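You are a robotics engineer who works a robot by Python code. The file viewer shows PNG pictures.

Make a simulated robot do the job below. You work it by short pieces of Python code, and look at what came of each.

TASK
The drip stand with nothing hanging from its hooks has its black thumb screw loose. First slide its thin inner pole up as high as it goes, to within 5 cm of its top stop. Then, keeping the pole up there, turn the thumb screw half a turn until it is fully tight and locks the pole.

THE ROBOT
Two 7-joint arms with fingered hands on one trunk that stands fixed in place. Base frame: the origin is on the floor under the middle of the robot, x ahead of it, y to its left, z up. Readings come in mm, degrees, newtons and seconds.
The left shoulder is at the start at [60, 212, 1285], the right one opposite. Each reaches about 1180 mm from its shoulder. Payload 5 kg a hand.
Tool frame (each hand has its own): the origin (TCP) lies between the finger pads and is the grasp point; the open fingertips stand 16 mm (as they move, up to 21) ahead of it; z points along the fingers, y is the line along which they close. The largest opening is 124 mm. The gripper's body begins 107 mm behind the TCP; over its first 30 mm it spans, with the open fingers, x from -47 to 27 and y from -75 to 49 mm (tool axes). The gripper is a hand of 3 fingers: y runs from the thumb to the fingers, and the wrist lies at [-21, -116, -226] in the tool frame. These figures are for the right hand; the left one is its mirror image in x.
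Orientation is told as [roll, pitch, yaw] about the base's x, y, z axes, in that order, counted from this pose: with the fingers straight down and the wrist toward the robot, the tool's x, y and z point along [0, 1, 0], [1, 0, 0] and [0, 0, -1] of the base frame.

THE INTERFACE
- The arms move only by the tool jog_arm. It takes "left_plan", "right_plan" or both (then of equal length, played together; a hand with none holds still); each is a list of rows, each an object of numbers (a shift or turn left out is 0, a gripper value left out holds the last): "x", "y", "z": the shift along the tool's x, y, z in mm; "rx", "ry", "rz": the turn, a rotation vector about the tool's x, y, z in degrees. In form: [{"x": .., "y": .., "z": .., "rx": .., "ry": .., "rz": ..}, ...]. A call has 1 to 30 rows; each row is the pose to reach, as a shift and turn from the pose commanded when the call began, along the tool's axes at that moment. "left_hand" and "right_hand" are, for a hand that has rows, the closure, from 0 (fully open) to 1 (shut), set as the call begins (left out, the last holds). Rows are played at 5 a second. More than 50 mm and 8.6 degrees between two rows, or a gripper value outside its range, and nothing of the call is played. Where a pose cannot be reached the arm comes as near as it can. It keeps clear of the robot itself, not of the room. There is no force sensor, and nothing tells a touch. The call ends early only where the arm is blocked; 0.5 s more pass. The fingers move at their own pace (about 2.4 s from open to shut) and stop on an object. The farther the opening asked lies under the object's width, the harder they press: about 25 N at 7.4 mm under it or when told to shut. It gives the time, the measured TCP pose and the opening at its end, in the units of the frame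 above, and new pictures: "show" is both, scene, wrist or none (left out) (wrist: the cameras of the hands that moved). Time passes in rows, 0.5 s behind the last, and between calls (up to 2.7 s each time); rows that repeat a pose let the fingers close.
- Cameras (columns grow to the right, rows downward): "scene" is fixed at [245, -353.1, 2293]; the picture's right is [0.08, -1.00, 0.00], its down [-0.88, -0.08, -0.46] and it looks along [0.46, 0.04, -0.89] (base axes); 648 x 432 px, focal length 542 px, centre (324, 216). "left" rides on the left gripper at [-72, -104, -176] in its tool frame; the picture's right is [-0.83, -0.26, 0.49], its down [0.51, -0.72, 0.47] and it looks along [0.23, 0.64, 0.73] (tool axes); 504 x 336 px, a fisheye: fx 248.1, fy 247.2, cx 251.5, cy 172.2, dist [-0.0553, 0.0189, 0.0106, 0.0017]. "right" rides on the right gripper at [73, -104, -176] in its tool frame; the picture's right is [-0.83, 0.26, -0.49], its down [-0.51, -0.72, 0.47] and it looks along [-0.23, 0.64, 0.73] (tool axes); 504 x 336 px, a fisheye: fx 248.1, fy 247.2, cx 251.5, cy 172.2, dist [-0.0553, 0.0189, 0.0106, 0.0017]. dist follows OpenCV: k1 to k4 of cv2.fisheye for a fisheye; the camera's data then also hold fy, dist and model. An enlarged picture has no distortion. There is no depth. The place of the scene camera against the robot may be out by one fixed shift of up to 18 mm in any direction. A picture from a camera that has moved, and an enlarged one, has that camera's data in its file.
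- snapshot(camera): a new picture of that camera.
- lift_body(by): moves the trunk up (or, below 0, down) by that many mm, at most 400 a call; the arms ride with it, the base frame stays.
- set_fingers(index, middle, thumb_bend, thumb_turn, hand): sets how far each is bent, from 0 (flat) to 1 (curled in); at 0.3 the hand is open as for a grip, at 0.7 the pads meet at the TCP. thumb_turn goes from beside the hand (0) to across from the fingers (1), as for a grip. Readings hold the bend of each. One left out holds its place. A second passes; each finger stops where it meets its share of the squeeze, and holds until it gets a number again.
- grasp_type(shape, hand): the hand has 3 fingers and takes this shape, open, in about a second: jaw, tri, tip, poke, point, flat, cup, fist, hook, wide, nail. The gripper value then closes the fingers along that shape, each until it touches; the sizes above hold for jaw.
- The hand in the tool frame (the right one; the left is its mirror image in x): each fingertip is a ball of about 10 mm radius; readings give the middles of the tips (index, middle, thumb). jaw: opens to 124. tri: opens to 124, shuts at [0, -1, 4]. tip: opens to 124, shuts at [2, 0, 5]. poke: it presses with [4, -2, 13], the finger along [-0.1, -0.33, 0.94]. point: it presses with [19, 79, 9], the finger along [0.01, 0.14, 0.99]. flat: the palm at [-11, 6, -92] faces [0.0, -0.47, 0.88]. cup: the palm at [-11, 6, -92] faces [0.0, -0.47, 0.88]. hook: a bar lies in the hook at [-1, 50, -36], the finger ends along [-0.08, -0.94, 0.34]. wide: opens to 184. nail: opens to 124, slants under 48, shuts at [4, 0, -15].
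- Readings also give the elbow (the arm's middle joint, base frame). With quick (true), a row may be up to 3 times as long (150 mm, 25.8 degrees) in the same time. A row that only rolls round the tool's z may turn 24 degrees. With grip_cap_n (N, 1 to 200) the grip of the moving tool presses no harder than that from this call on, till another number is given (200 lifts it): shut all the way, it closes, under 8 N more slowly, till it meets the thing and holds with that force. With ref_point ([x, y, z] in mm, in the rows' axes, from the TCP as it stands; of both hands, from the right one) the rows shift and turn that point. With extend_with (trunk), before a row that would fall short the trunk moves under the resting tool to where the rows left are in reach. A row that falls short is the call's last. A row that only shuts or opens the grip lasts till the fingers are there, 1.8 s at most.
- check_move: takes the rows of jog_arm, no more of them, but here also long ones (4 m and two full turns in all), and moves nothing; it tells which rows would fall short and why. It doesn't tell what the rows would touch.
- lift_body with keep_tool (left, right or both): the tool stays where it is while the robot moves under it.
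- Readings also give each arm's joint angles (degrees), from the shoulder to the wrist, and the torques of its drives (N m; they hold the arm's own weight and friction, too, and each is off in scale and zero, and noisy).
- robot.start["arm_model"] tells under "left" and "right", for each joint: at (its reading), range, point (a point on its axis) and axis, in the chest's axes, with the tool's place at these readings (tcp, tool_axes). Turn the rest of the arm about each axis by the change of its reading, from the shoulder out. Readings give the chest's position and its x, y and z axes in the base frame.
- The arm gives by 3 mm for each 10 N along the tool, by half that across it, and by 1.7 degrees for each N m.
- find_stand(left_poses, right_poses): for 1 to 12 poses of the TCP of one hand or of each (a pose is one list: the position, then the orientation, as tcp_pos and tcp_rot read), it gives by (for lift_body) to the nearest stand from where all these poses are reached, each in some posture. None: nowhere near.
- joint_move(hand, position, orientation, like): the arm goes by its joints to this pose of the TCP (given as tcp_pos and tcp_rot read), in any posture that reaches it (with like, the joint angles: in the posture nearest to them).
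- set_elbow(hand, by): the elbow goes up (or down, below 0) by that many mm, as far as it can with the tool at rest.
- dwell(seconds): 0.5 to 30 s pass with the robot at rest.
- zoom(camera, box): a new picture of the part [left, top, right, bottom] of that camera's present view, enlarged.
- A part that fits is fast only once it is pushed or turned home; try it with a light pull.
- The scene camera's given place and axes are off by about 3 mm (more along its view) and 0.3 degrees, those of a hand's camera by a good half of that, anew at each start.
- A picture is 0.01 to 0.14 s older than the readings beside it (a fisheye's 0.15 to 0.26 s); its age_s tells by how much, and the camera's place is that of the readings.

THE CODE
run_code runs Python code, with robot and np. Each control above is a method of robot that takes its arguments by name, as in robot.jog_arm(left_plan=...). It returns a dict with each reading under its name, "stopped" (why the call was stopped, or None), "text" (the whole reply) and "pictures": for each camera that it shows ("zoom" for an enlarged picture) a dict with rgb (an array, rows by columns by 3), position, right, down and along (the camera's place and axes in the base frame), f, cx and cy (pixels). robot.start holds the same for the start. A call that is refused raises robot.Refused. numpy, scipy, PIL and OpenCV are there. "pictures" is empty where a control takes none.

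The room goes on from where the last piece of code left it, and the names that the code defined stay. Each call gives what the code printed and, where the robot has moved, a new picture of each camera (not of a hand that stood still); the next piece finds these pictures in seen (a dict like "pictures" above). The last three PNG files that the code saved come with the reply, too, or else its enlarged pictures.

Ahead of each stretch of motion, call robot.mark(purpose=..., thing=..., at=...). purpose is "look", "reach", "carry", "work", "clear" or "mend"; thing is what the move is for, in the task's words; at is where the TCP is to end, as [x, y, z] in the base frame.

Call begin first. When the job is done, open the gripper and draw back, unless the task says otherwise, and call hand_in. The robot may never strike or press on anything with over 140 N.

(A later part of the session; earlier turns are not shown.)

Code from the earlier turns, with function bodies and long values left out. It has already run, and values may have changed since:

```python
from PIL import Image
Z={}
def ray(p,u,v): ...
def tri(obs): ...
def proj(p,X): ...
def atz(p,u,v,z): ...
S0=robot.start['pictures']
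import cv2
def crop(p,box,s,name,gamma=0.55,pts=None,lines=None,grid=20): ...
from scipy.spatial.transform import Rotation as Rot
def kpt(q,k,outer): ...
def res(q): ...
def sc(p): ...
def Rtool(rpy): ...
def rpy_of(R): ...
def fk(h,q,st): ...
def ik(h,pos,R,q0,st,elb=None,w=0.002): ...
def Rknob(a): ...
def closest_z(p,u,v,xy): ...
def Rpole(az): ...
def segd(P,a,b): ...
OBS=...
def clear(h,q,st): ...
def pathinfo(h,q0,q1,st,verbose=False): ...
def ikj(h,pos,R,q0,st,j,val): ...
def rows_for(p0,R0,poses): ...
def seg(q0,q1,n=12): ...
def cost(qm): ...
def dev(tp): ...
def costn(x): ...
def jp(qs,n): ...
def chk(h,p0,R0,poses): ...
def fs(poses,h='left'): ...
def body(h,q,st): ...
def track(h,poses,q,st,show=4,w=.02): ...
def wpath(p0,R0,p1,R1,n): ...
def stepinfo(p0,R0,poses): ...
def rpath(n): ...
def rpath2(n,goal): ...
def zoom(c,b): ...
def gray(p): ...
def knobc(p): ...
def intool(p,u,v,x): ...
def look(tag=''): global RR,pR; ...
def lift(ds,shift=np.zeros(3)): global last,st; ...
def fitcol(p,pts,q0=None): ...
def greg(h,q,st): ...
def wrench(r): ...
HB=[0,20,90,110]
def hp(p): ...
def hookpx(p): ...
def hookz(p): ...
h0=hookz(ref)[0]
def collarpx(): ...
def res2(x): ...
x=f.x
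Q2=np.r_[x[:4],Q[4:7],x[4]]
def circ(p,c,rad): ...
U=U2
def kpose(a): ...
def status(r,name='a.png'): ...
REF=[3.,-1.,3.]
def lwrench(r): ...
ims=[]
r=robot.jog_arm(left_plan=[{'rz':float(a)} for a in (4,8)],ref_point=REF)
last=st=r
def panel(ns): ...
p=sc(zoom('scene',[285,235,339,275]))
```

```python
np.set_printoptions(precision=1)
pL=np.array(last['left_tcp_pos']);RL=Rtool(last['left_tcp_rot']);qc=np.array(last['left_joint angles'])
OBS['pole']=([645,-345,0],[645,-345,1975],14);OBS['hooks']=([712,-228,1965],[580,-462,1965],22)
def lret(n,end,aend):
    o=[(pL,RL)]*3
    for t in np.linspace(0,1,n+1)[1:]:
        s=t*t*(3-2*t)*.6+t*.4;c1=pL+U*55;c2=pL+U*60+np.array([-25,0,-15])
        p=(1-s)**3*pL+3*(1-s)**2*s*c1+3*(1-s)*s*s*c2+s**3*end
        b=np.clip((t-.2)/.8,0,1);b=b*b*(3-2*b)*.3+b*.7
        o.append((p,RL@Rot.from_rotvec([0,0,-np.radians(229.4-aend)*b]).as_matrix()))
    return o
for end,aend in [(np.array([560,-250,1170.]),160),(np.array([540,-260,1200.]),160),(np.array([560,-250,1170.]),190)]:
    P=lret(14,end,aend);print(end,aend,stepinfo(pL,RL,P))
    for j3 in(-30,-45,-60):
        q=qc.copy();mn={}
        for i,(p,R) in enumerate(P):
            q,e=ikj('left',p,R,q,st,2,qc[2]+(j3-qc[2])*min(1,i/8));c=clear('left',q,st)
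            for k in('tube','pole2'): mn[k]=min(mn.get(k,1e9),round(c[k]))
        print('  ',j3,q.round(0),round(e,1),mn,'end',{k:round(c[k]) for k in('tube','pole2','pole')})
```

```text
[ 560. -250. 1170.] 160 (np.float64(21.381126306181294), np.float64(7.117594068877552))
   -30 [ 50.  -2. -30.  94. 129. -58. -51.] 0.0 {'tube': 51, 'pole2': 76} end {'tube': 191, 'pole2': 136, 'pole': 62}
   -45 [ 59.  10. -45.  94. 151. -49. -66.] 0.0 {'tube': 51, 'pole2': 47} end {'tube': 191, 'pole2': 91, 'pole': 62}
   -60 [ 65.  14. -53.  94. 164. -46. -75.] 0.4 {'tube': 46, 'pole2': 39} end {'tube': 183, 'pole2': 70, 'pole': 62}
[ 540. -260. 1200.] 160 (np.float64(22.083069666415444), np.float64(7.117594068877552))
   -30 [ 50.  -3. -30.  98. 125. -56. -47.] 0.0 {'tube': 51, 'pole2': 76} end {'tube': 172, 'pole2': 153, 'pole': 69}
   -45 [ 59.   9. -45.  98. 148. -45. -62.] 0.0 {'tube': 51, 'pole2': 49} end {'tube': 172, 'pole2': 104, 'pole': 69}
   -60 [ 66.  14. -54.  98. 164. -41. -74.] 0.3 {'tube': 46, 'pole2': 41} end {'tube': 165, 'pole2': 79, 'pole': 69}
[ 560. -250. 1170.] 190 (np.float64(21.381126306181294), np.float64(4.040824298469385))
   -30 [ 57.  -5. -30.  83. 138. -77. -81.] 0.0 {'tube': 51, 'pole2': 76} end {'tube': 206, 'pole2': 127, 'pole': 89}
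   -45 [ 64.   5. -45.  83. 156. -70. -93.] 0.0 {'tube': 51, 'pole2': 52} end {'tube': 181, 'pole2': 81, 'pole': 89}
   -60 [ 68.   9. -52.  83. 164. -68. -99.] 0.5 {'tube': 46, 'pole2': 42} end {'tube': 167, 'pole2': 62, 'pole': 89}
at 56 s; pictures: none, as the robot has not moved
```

```python
end=np.array([550,-240,1175.]);P=lret(13,end,195)
n=len(P);rr=[{'x':float(-5*np.clip((i-5)/5,0,1))} for i in range(n)]
robot.mark(purpose='clear',thing='black thumb screw',at=[float(v) for v in end])
r=robot.jog_arm(left_plan=rows_for(pL,RL,P),right_plan=rr,left_hand=0.25)
last=st=r;print(r['text'])
c=clear('left',np.array(r['left_joint angles']),r);print({k:round(c[k]) for k in c},'right load',wrench(r))
h,s,uv=hookz(zoom('right',HB));print('pole rise',round(h-h0+124,1),round(s,2))
Z['s_k3']=p=sc(zoom('scene',[285,235,339,271]));p['position']=p['position']+x[5:8]
crop(p,[0,0,648,432],2,'b.png',gamma=.6,grid=50,lines=[(proj(p,kpt(Q2,k,o)),proj(p,kpt(Q2,k+1,o))) for k in range(6) for o in(0,1)])
```

```text
clock: 61.1
left_tcp_pos: [550.8, -241.8, 1172.7]
left_tcp_rot: [90.1, -74.2, 152.2]
left_opening: 91.5
left_shape: jaw
left_bend: [0.4, 0.4, 0.41, 0.99]
left_fingertips: [[-9.1, 56.1, 5.3], [15.4, 56.3, 4.6], [-0.3, -57.3, 2.9]]
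left_joint angles: [63.8, 4.4, -43.2, 83.7, 153.8, -73.2, -95.7]
left_joint torques: [37.71, -5.87, 8.61, 14.24, 1.09, 0.57, 0.28]
left_elbow: [394.7, 221.6, 938.2]
right_tcp_pos: [679.9, -263.5, 1656.0]
right_tcp_rot: [87.3, 0.2, -35.1]
right_opening: 64.5
right_shape: fingers
right_bend: [1.0, 1.0, 0.95, 0.16]
right_fingertips: [[8.5, -5.0, -70.5], [-14.5, -9.6, -69.7], [68.1, 43.4, -56.3]]
right_joint angles: [100.1, 47.4, -14.0, 113.7, 57.6, -79.2, 112.3]
right_joint torques: [29.63, 1.64, 6.57, -8.46, 0.18, 0.95, 2.42]
right_elbow: [390.2, -557.7, 1246.3]
left joints allow a turn about the tool's z of: [100.0, -270.0]
right joints allow a turn about the tool's z of: [80.0, -70.0]
trunk travel left (down, up): [-475.0, 88.0]
chest position: [41.0, 0.4, 1292.4]
chest axes: [[0.9212, -0.0001, -0.3891], [0.0, 1.0, -0.0003], [0.3891, 0.0003, 0.9212]]
{'tube': 178, 'bag': 452, 'pole2': 82, 'hook2': 604, 'pole': 95, 'hooks': 692, 'cartR': 415, 'cartRleg': 316} right load [ 3.8  1.6 -1.1  1.7  1.5 -0. ]
pole rise 199.0 0.88
at 61 s; pictures: scene, right, left, b.png
```

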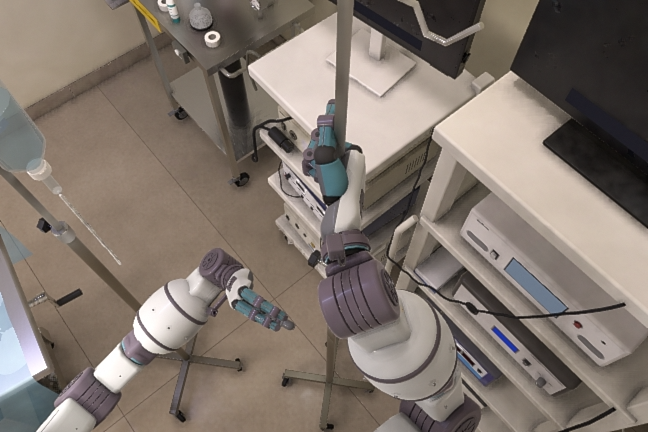

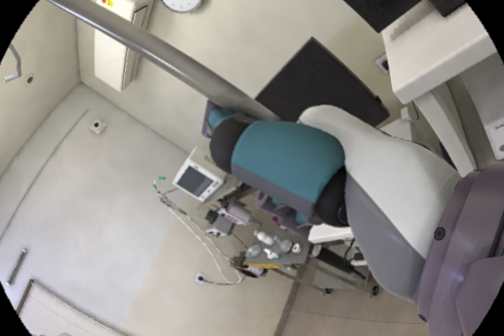

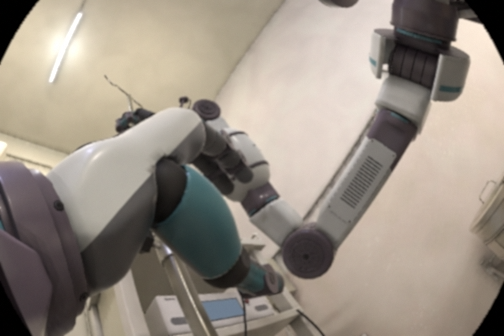

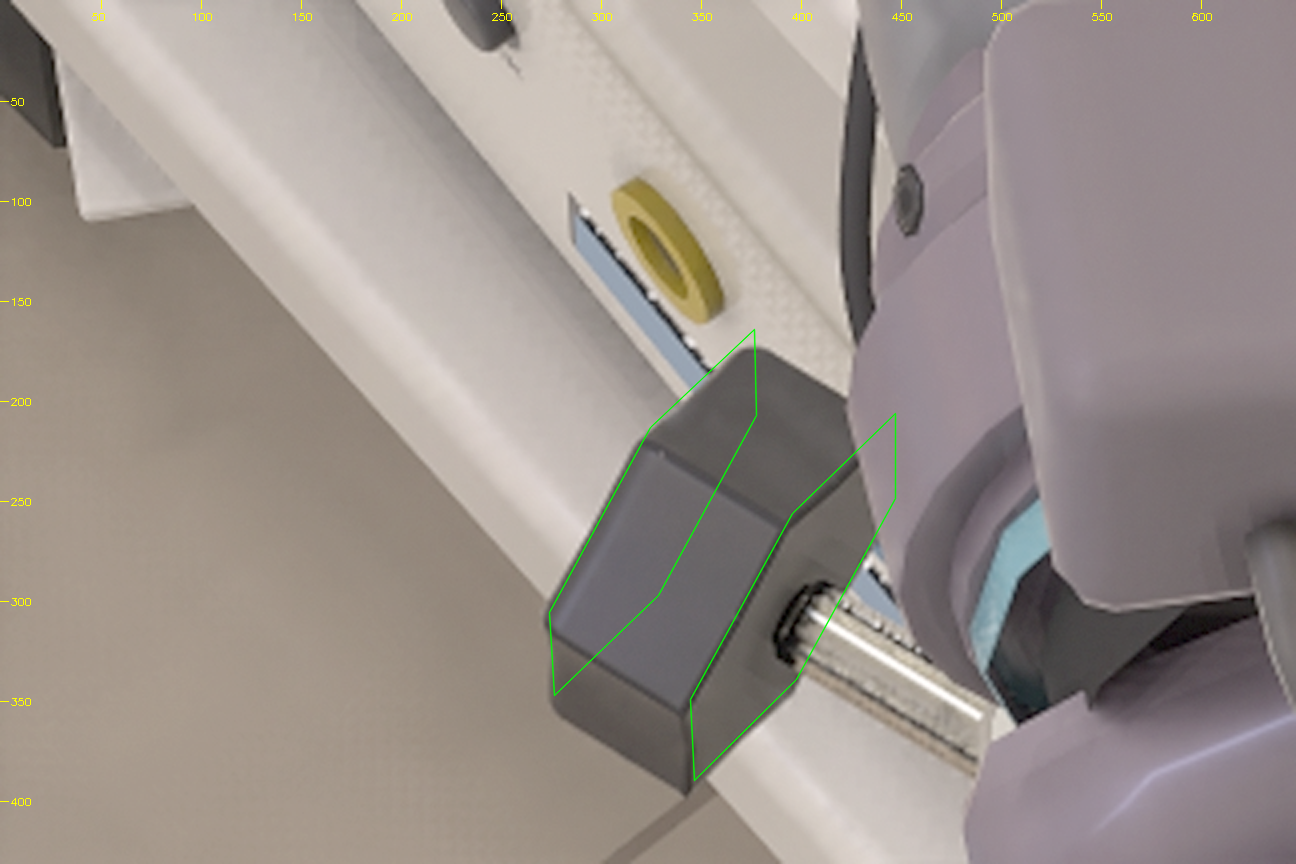

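```python
robot.mark(purpose='clear',thing='thin inner pole',at=[560.,-430.,1620.])
r=robot.grasp_type(shape='jaw',hand='right');last=st=r
for k in('clock','right_tcp_pos','right_tcp_rot','right_opening','right_bend','right_fingertips'): print(k,r[k])
pR=np.array(last['right_tcp_pos']);RR=Rtool(last['right_tcp_rot'])
p=sc(zoom('scene',[270,70,410,230]));crop(p,[0,0,648,432],2,'b.png',gamma=.7,grid=50,pts=[proj(p,pR+RR@np.array(f)) for f in last['right_fingertips']])
h,s,uv=hookz(zoom('right',HB));print('pole rise',round(h-h0+124,1),round(s,2))
```

```text
clock 62.0
right_tcp_pos [681.1, -265.4, 1655.8]
right_tcp_rot [89.9, 0.1, -35.0]
right_opening 116.6
right_bend [0.33, 0.33, 0.33, 0.91]
right_fingertips [[8.0, 65.9, 6.3], [-16.4, 66.5, 5.8], [7.1, -63.5, 5.0]]
pole rise 199.9 0.86
at 62 s; pictures: scene, right, b.png
```

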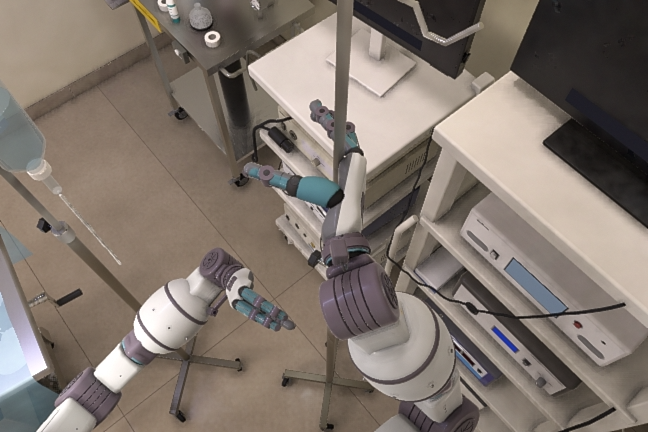

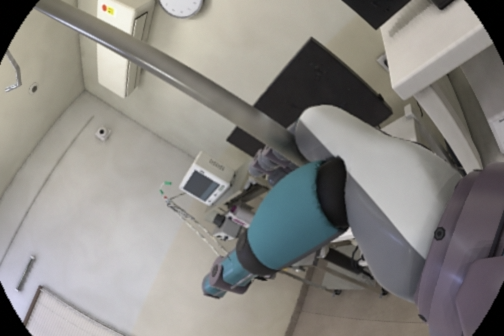

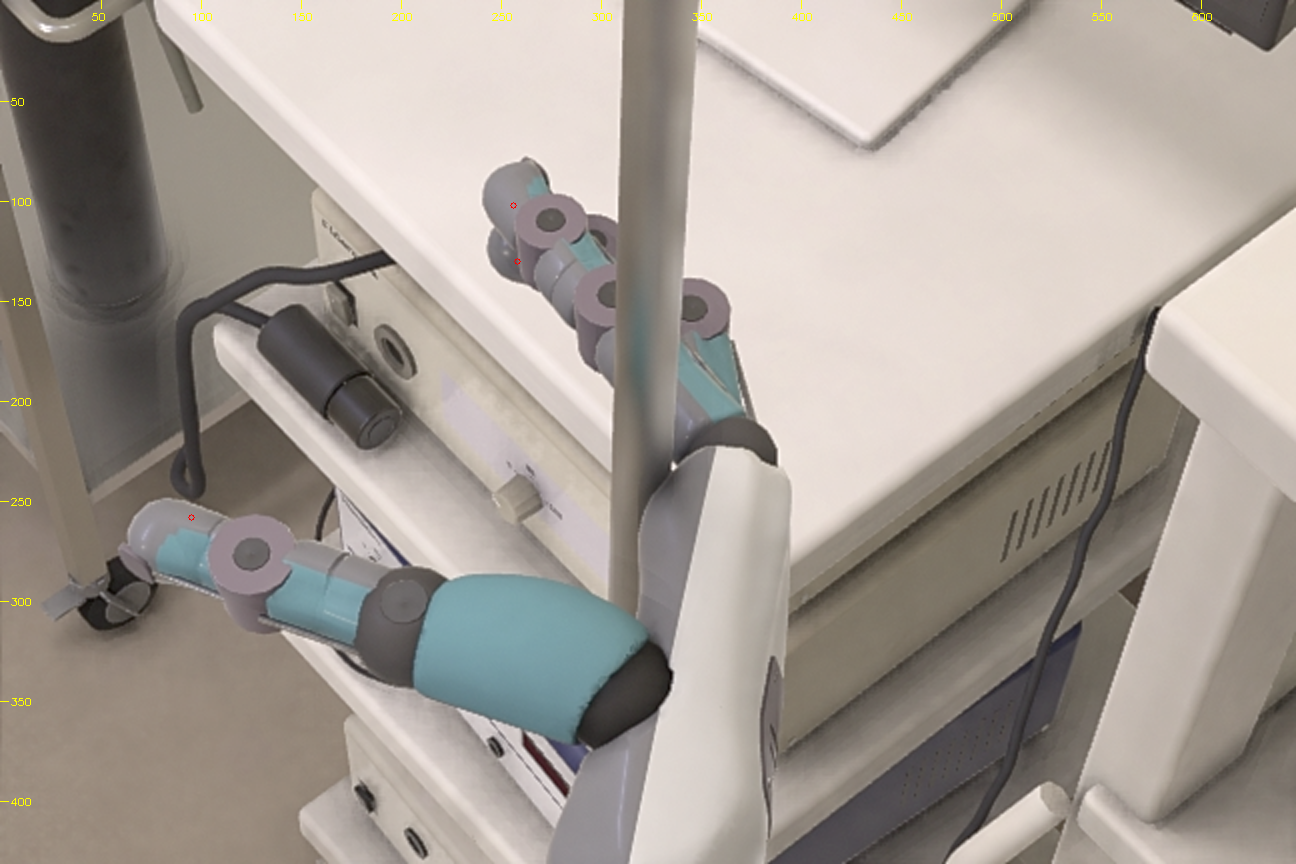

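```python
rows=[dict(x=0.,y=float(10*min(1,s*3)),z=float(-195*s)) for s in(.03,.11,.24,.4,.57,.73,.87,.96,1)]
print(robot.check_move(right_plan=rows)['text'])
robot.mark(purpose='clear',thing='thin inner pole',at=[float(v) for v in pR+RR@[0,10,-195]])
r=robot.jog_arm(right_plan=rows);last=st=r
for k in('clock','right_tcp_pos','right_tcp_rot','right_elbow','stopped'): print(k,r[k])
s1=robot.snapshot(camera='scene')['pictures']['scene']
d=np.clip(np.abs(S0['scene']['rgb'].astype(float)-s1['rgb'])*3,0,255).astype(np.uint8)
Image.fromarray(cv2.resize(d,None,fx=1.6,fy=1.6)).save('a.png')
Z['r_top']=p=zoom('right',[0,20,140,160]);crop(p,[0,0,504,504],2,'b.png',gamma=.8,grid=50,pts=[proj(p,[648,-342,1971])])
pb=sc(zoom('scene',[240,312,420,432]));pk=sc(zoom('scene',[270,215,378,287]))
Image.fromarray(np.vstack([np.hstack([Z['s_base']['rgb'],pb['rgb']]),np.hstack([Z['s_knob']['rgb'],pk['rgb']])])).save('c.png')
```

```text
every row is in reach
right fingertips at the last pose, as now bent (base frame): [[638.0, -464.0, 1663.0], [640.0, -465.0, 1639.0], [523.0, -385.0, 1659.0]]
clock 65.1
right_tcp_pos [578.4, -428.9, 1655.8]
right_tcp_rot [89.9, 0.0, -35.0]
right_elbow [277.6, -630.0, 1209.5]
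stopped None
at 67 s; pictures: scene, right, a.png, b.png, c.png
```

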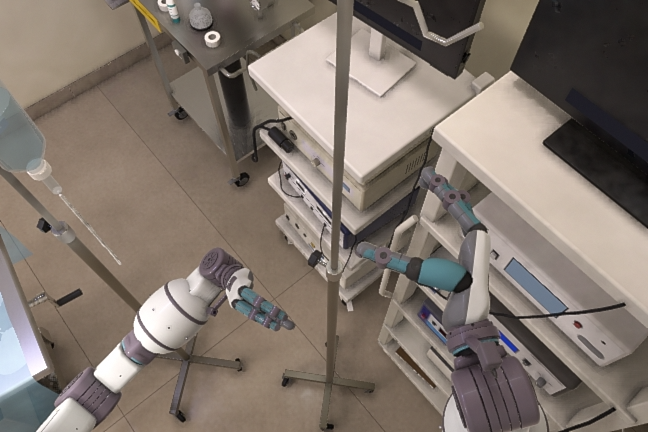

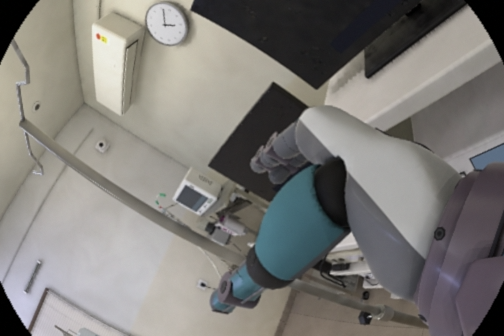

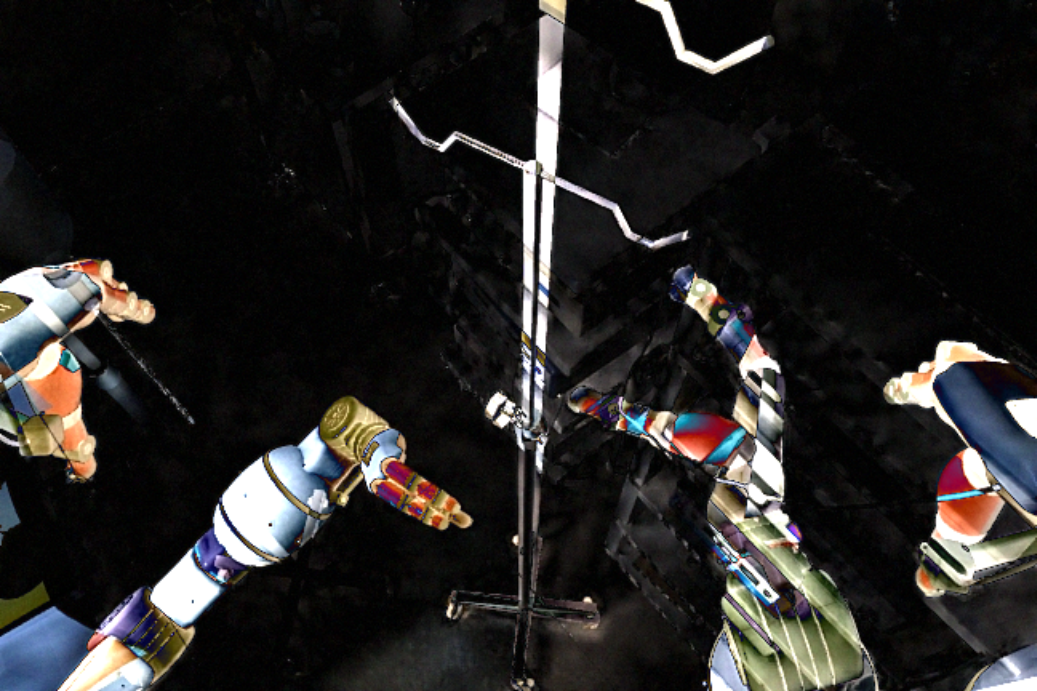

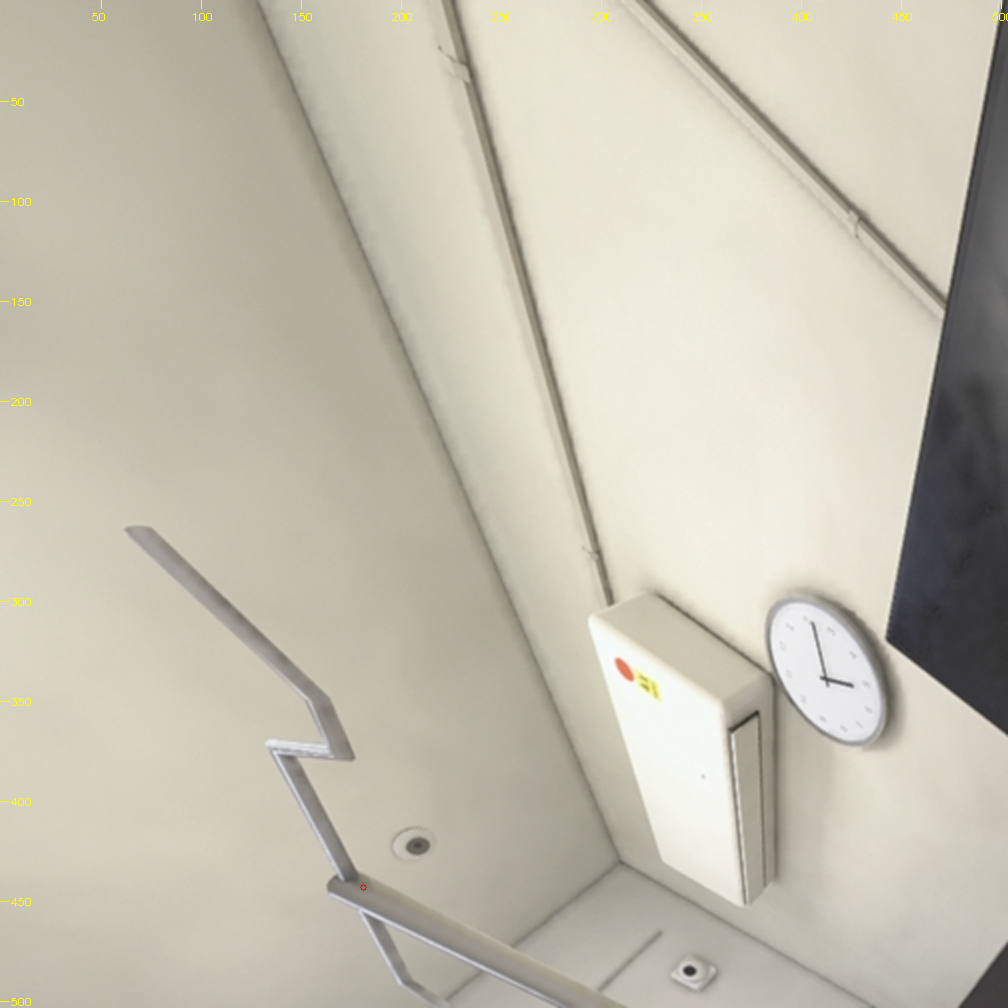

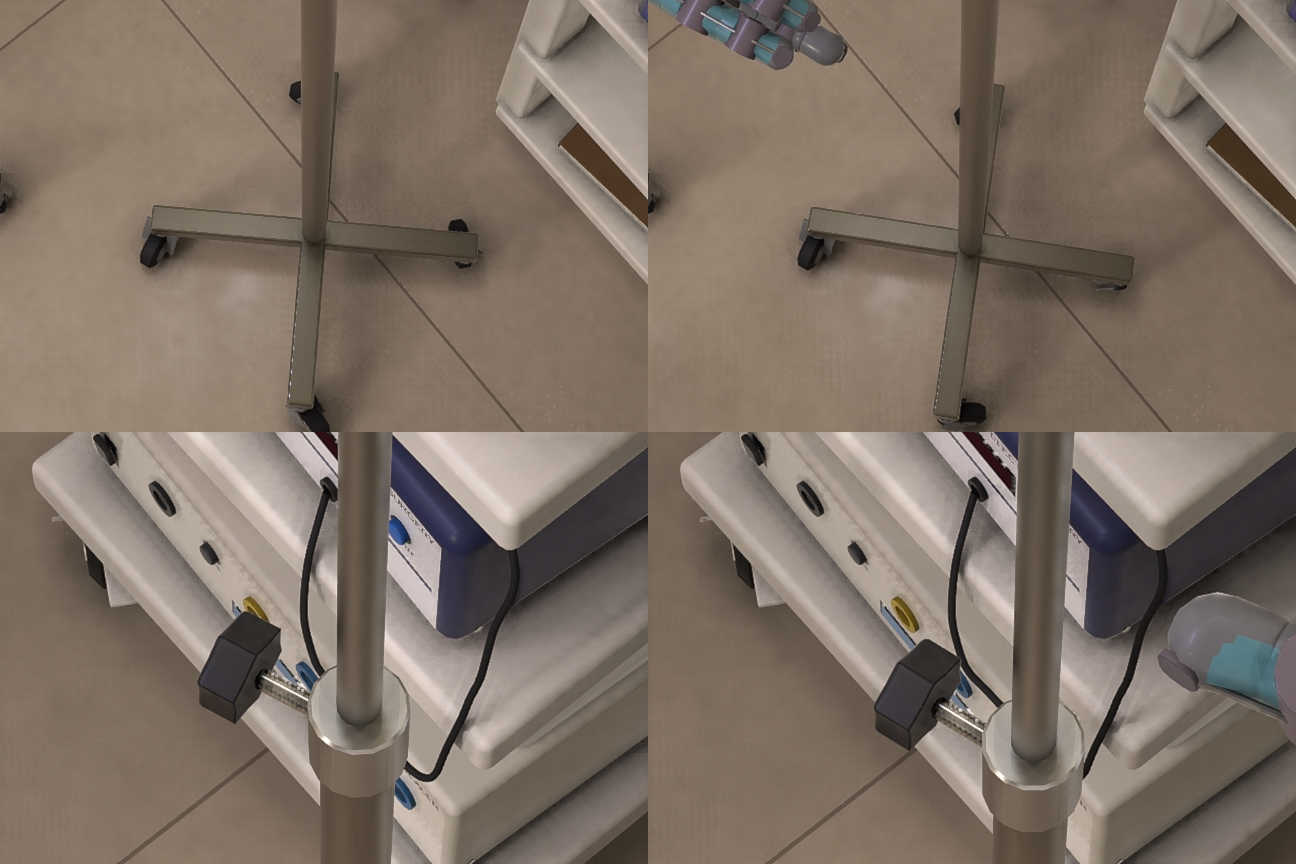

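```python
b0=atz(sc(Z['s_base']),313,237,100);b1=atz(pb,970-648,250,100);print('base shift',b1-b0)
c1=atz(pk,1033-648,745-432,1278);print('collar shift',c1-np.array([660.2,-330.1,1278]))
print('top',closest_z(Z['r_top'],166,441,c1[:2]))
a=zoom('scene',[400,0,500,60]);robot.dwell(seconds=3);b=zoom('scene',[400,0,500,60])
print('hook drift px',cv2.phaseCorrelate(gray(a),gray(b)),np.abs(cv2.GaussianBlur(gray(a)-gray(b),(0,0),3)).max())
```

```text
base shift [-13. -11.   0.]
collar shift [-12.9  -9.8   0. ]
top [ 646.  -338.  1980.1]
hook drift px ((0.004644787977042597, 0.012170106270531278), 0.9931995468593157) 0.6668442
at 73 s; pictures: scene, 202_zoom.png, 204_zoom.png
```

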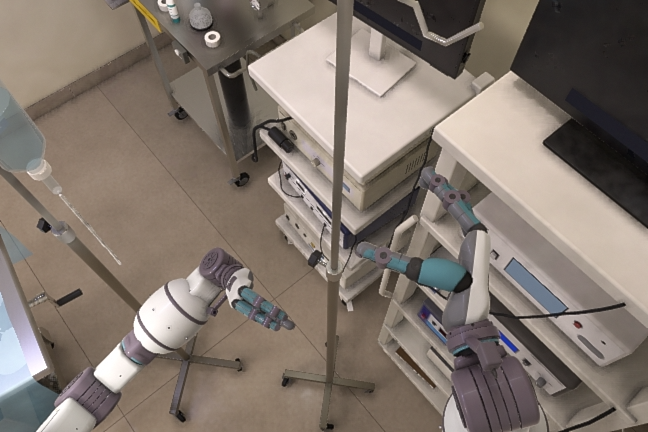

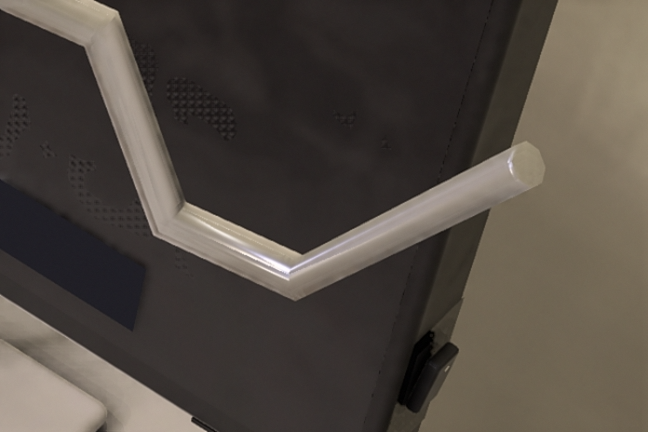

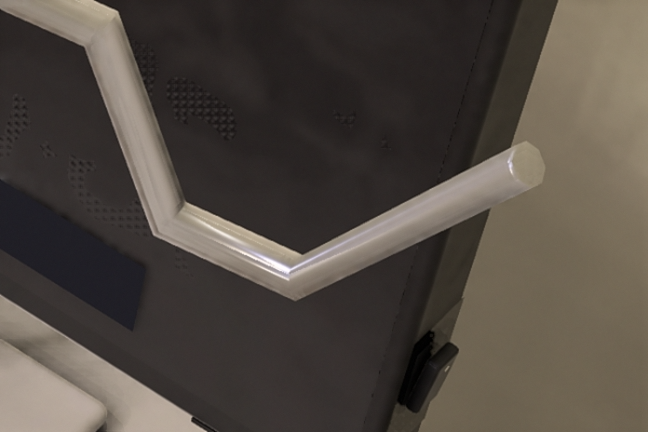

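Request:
hand_in()

```text
Handed in.
```

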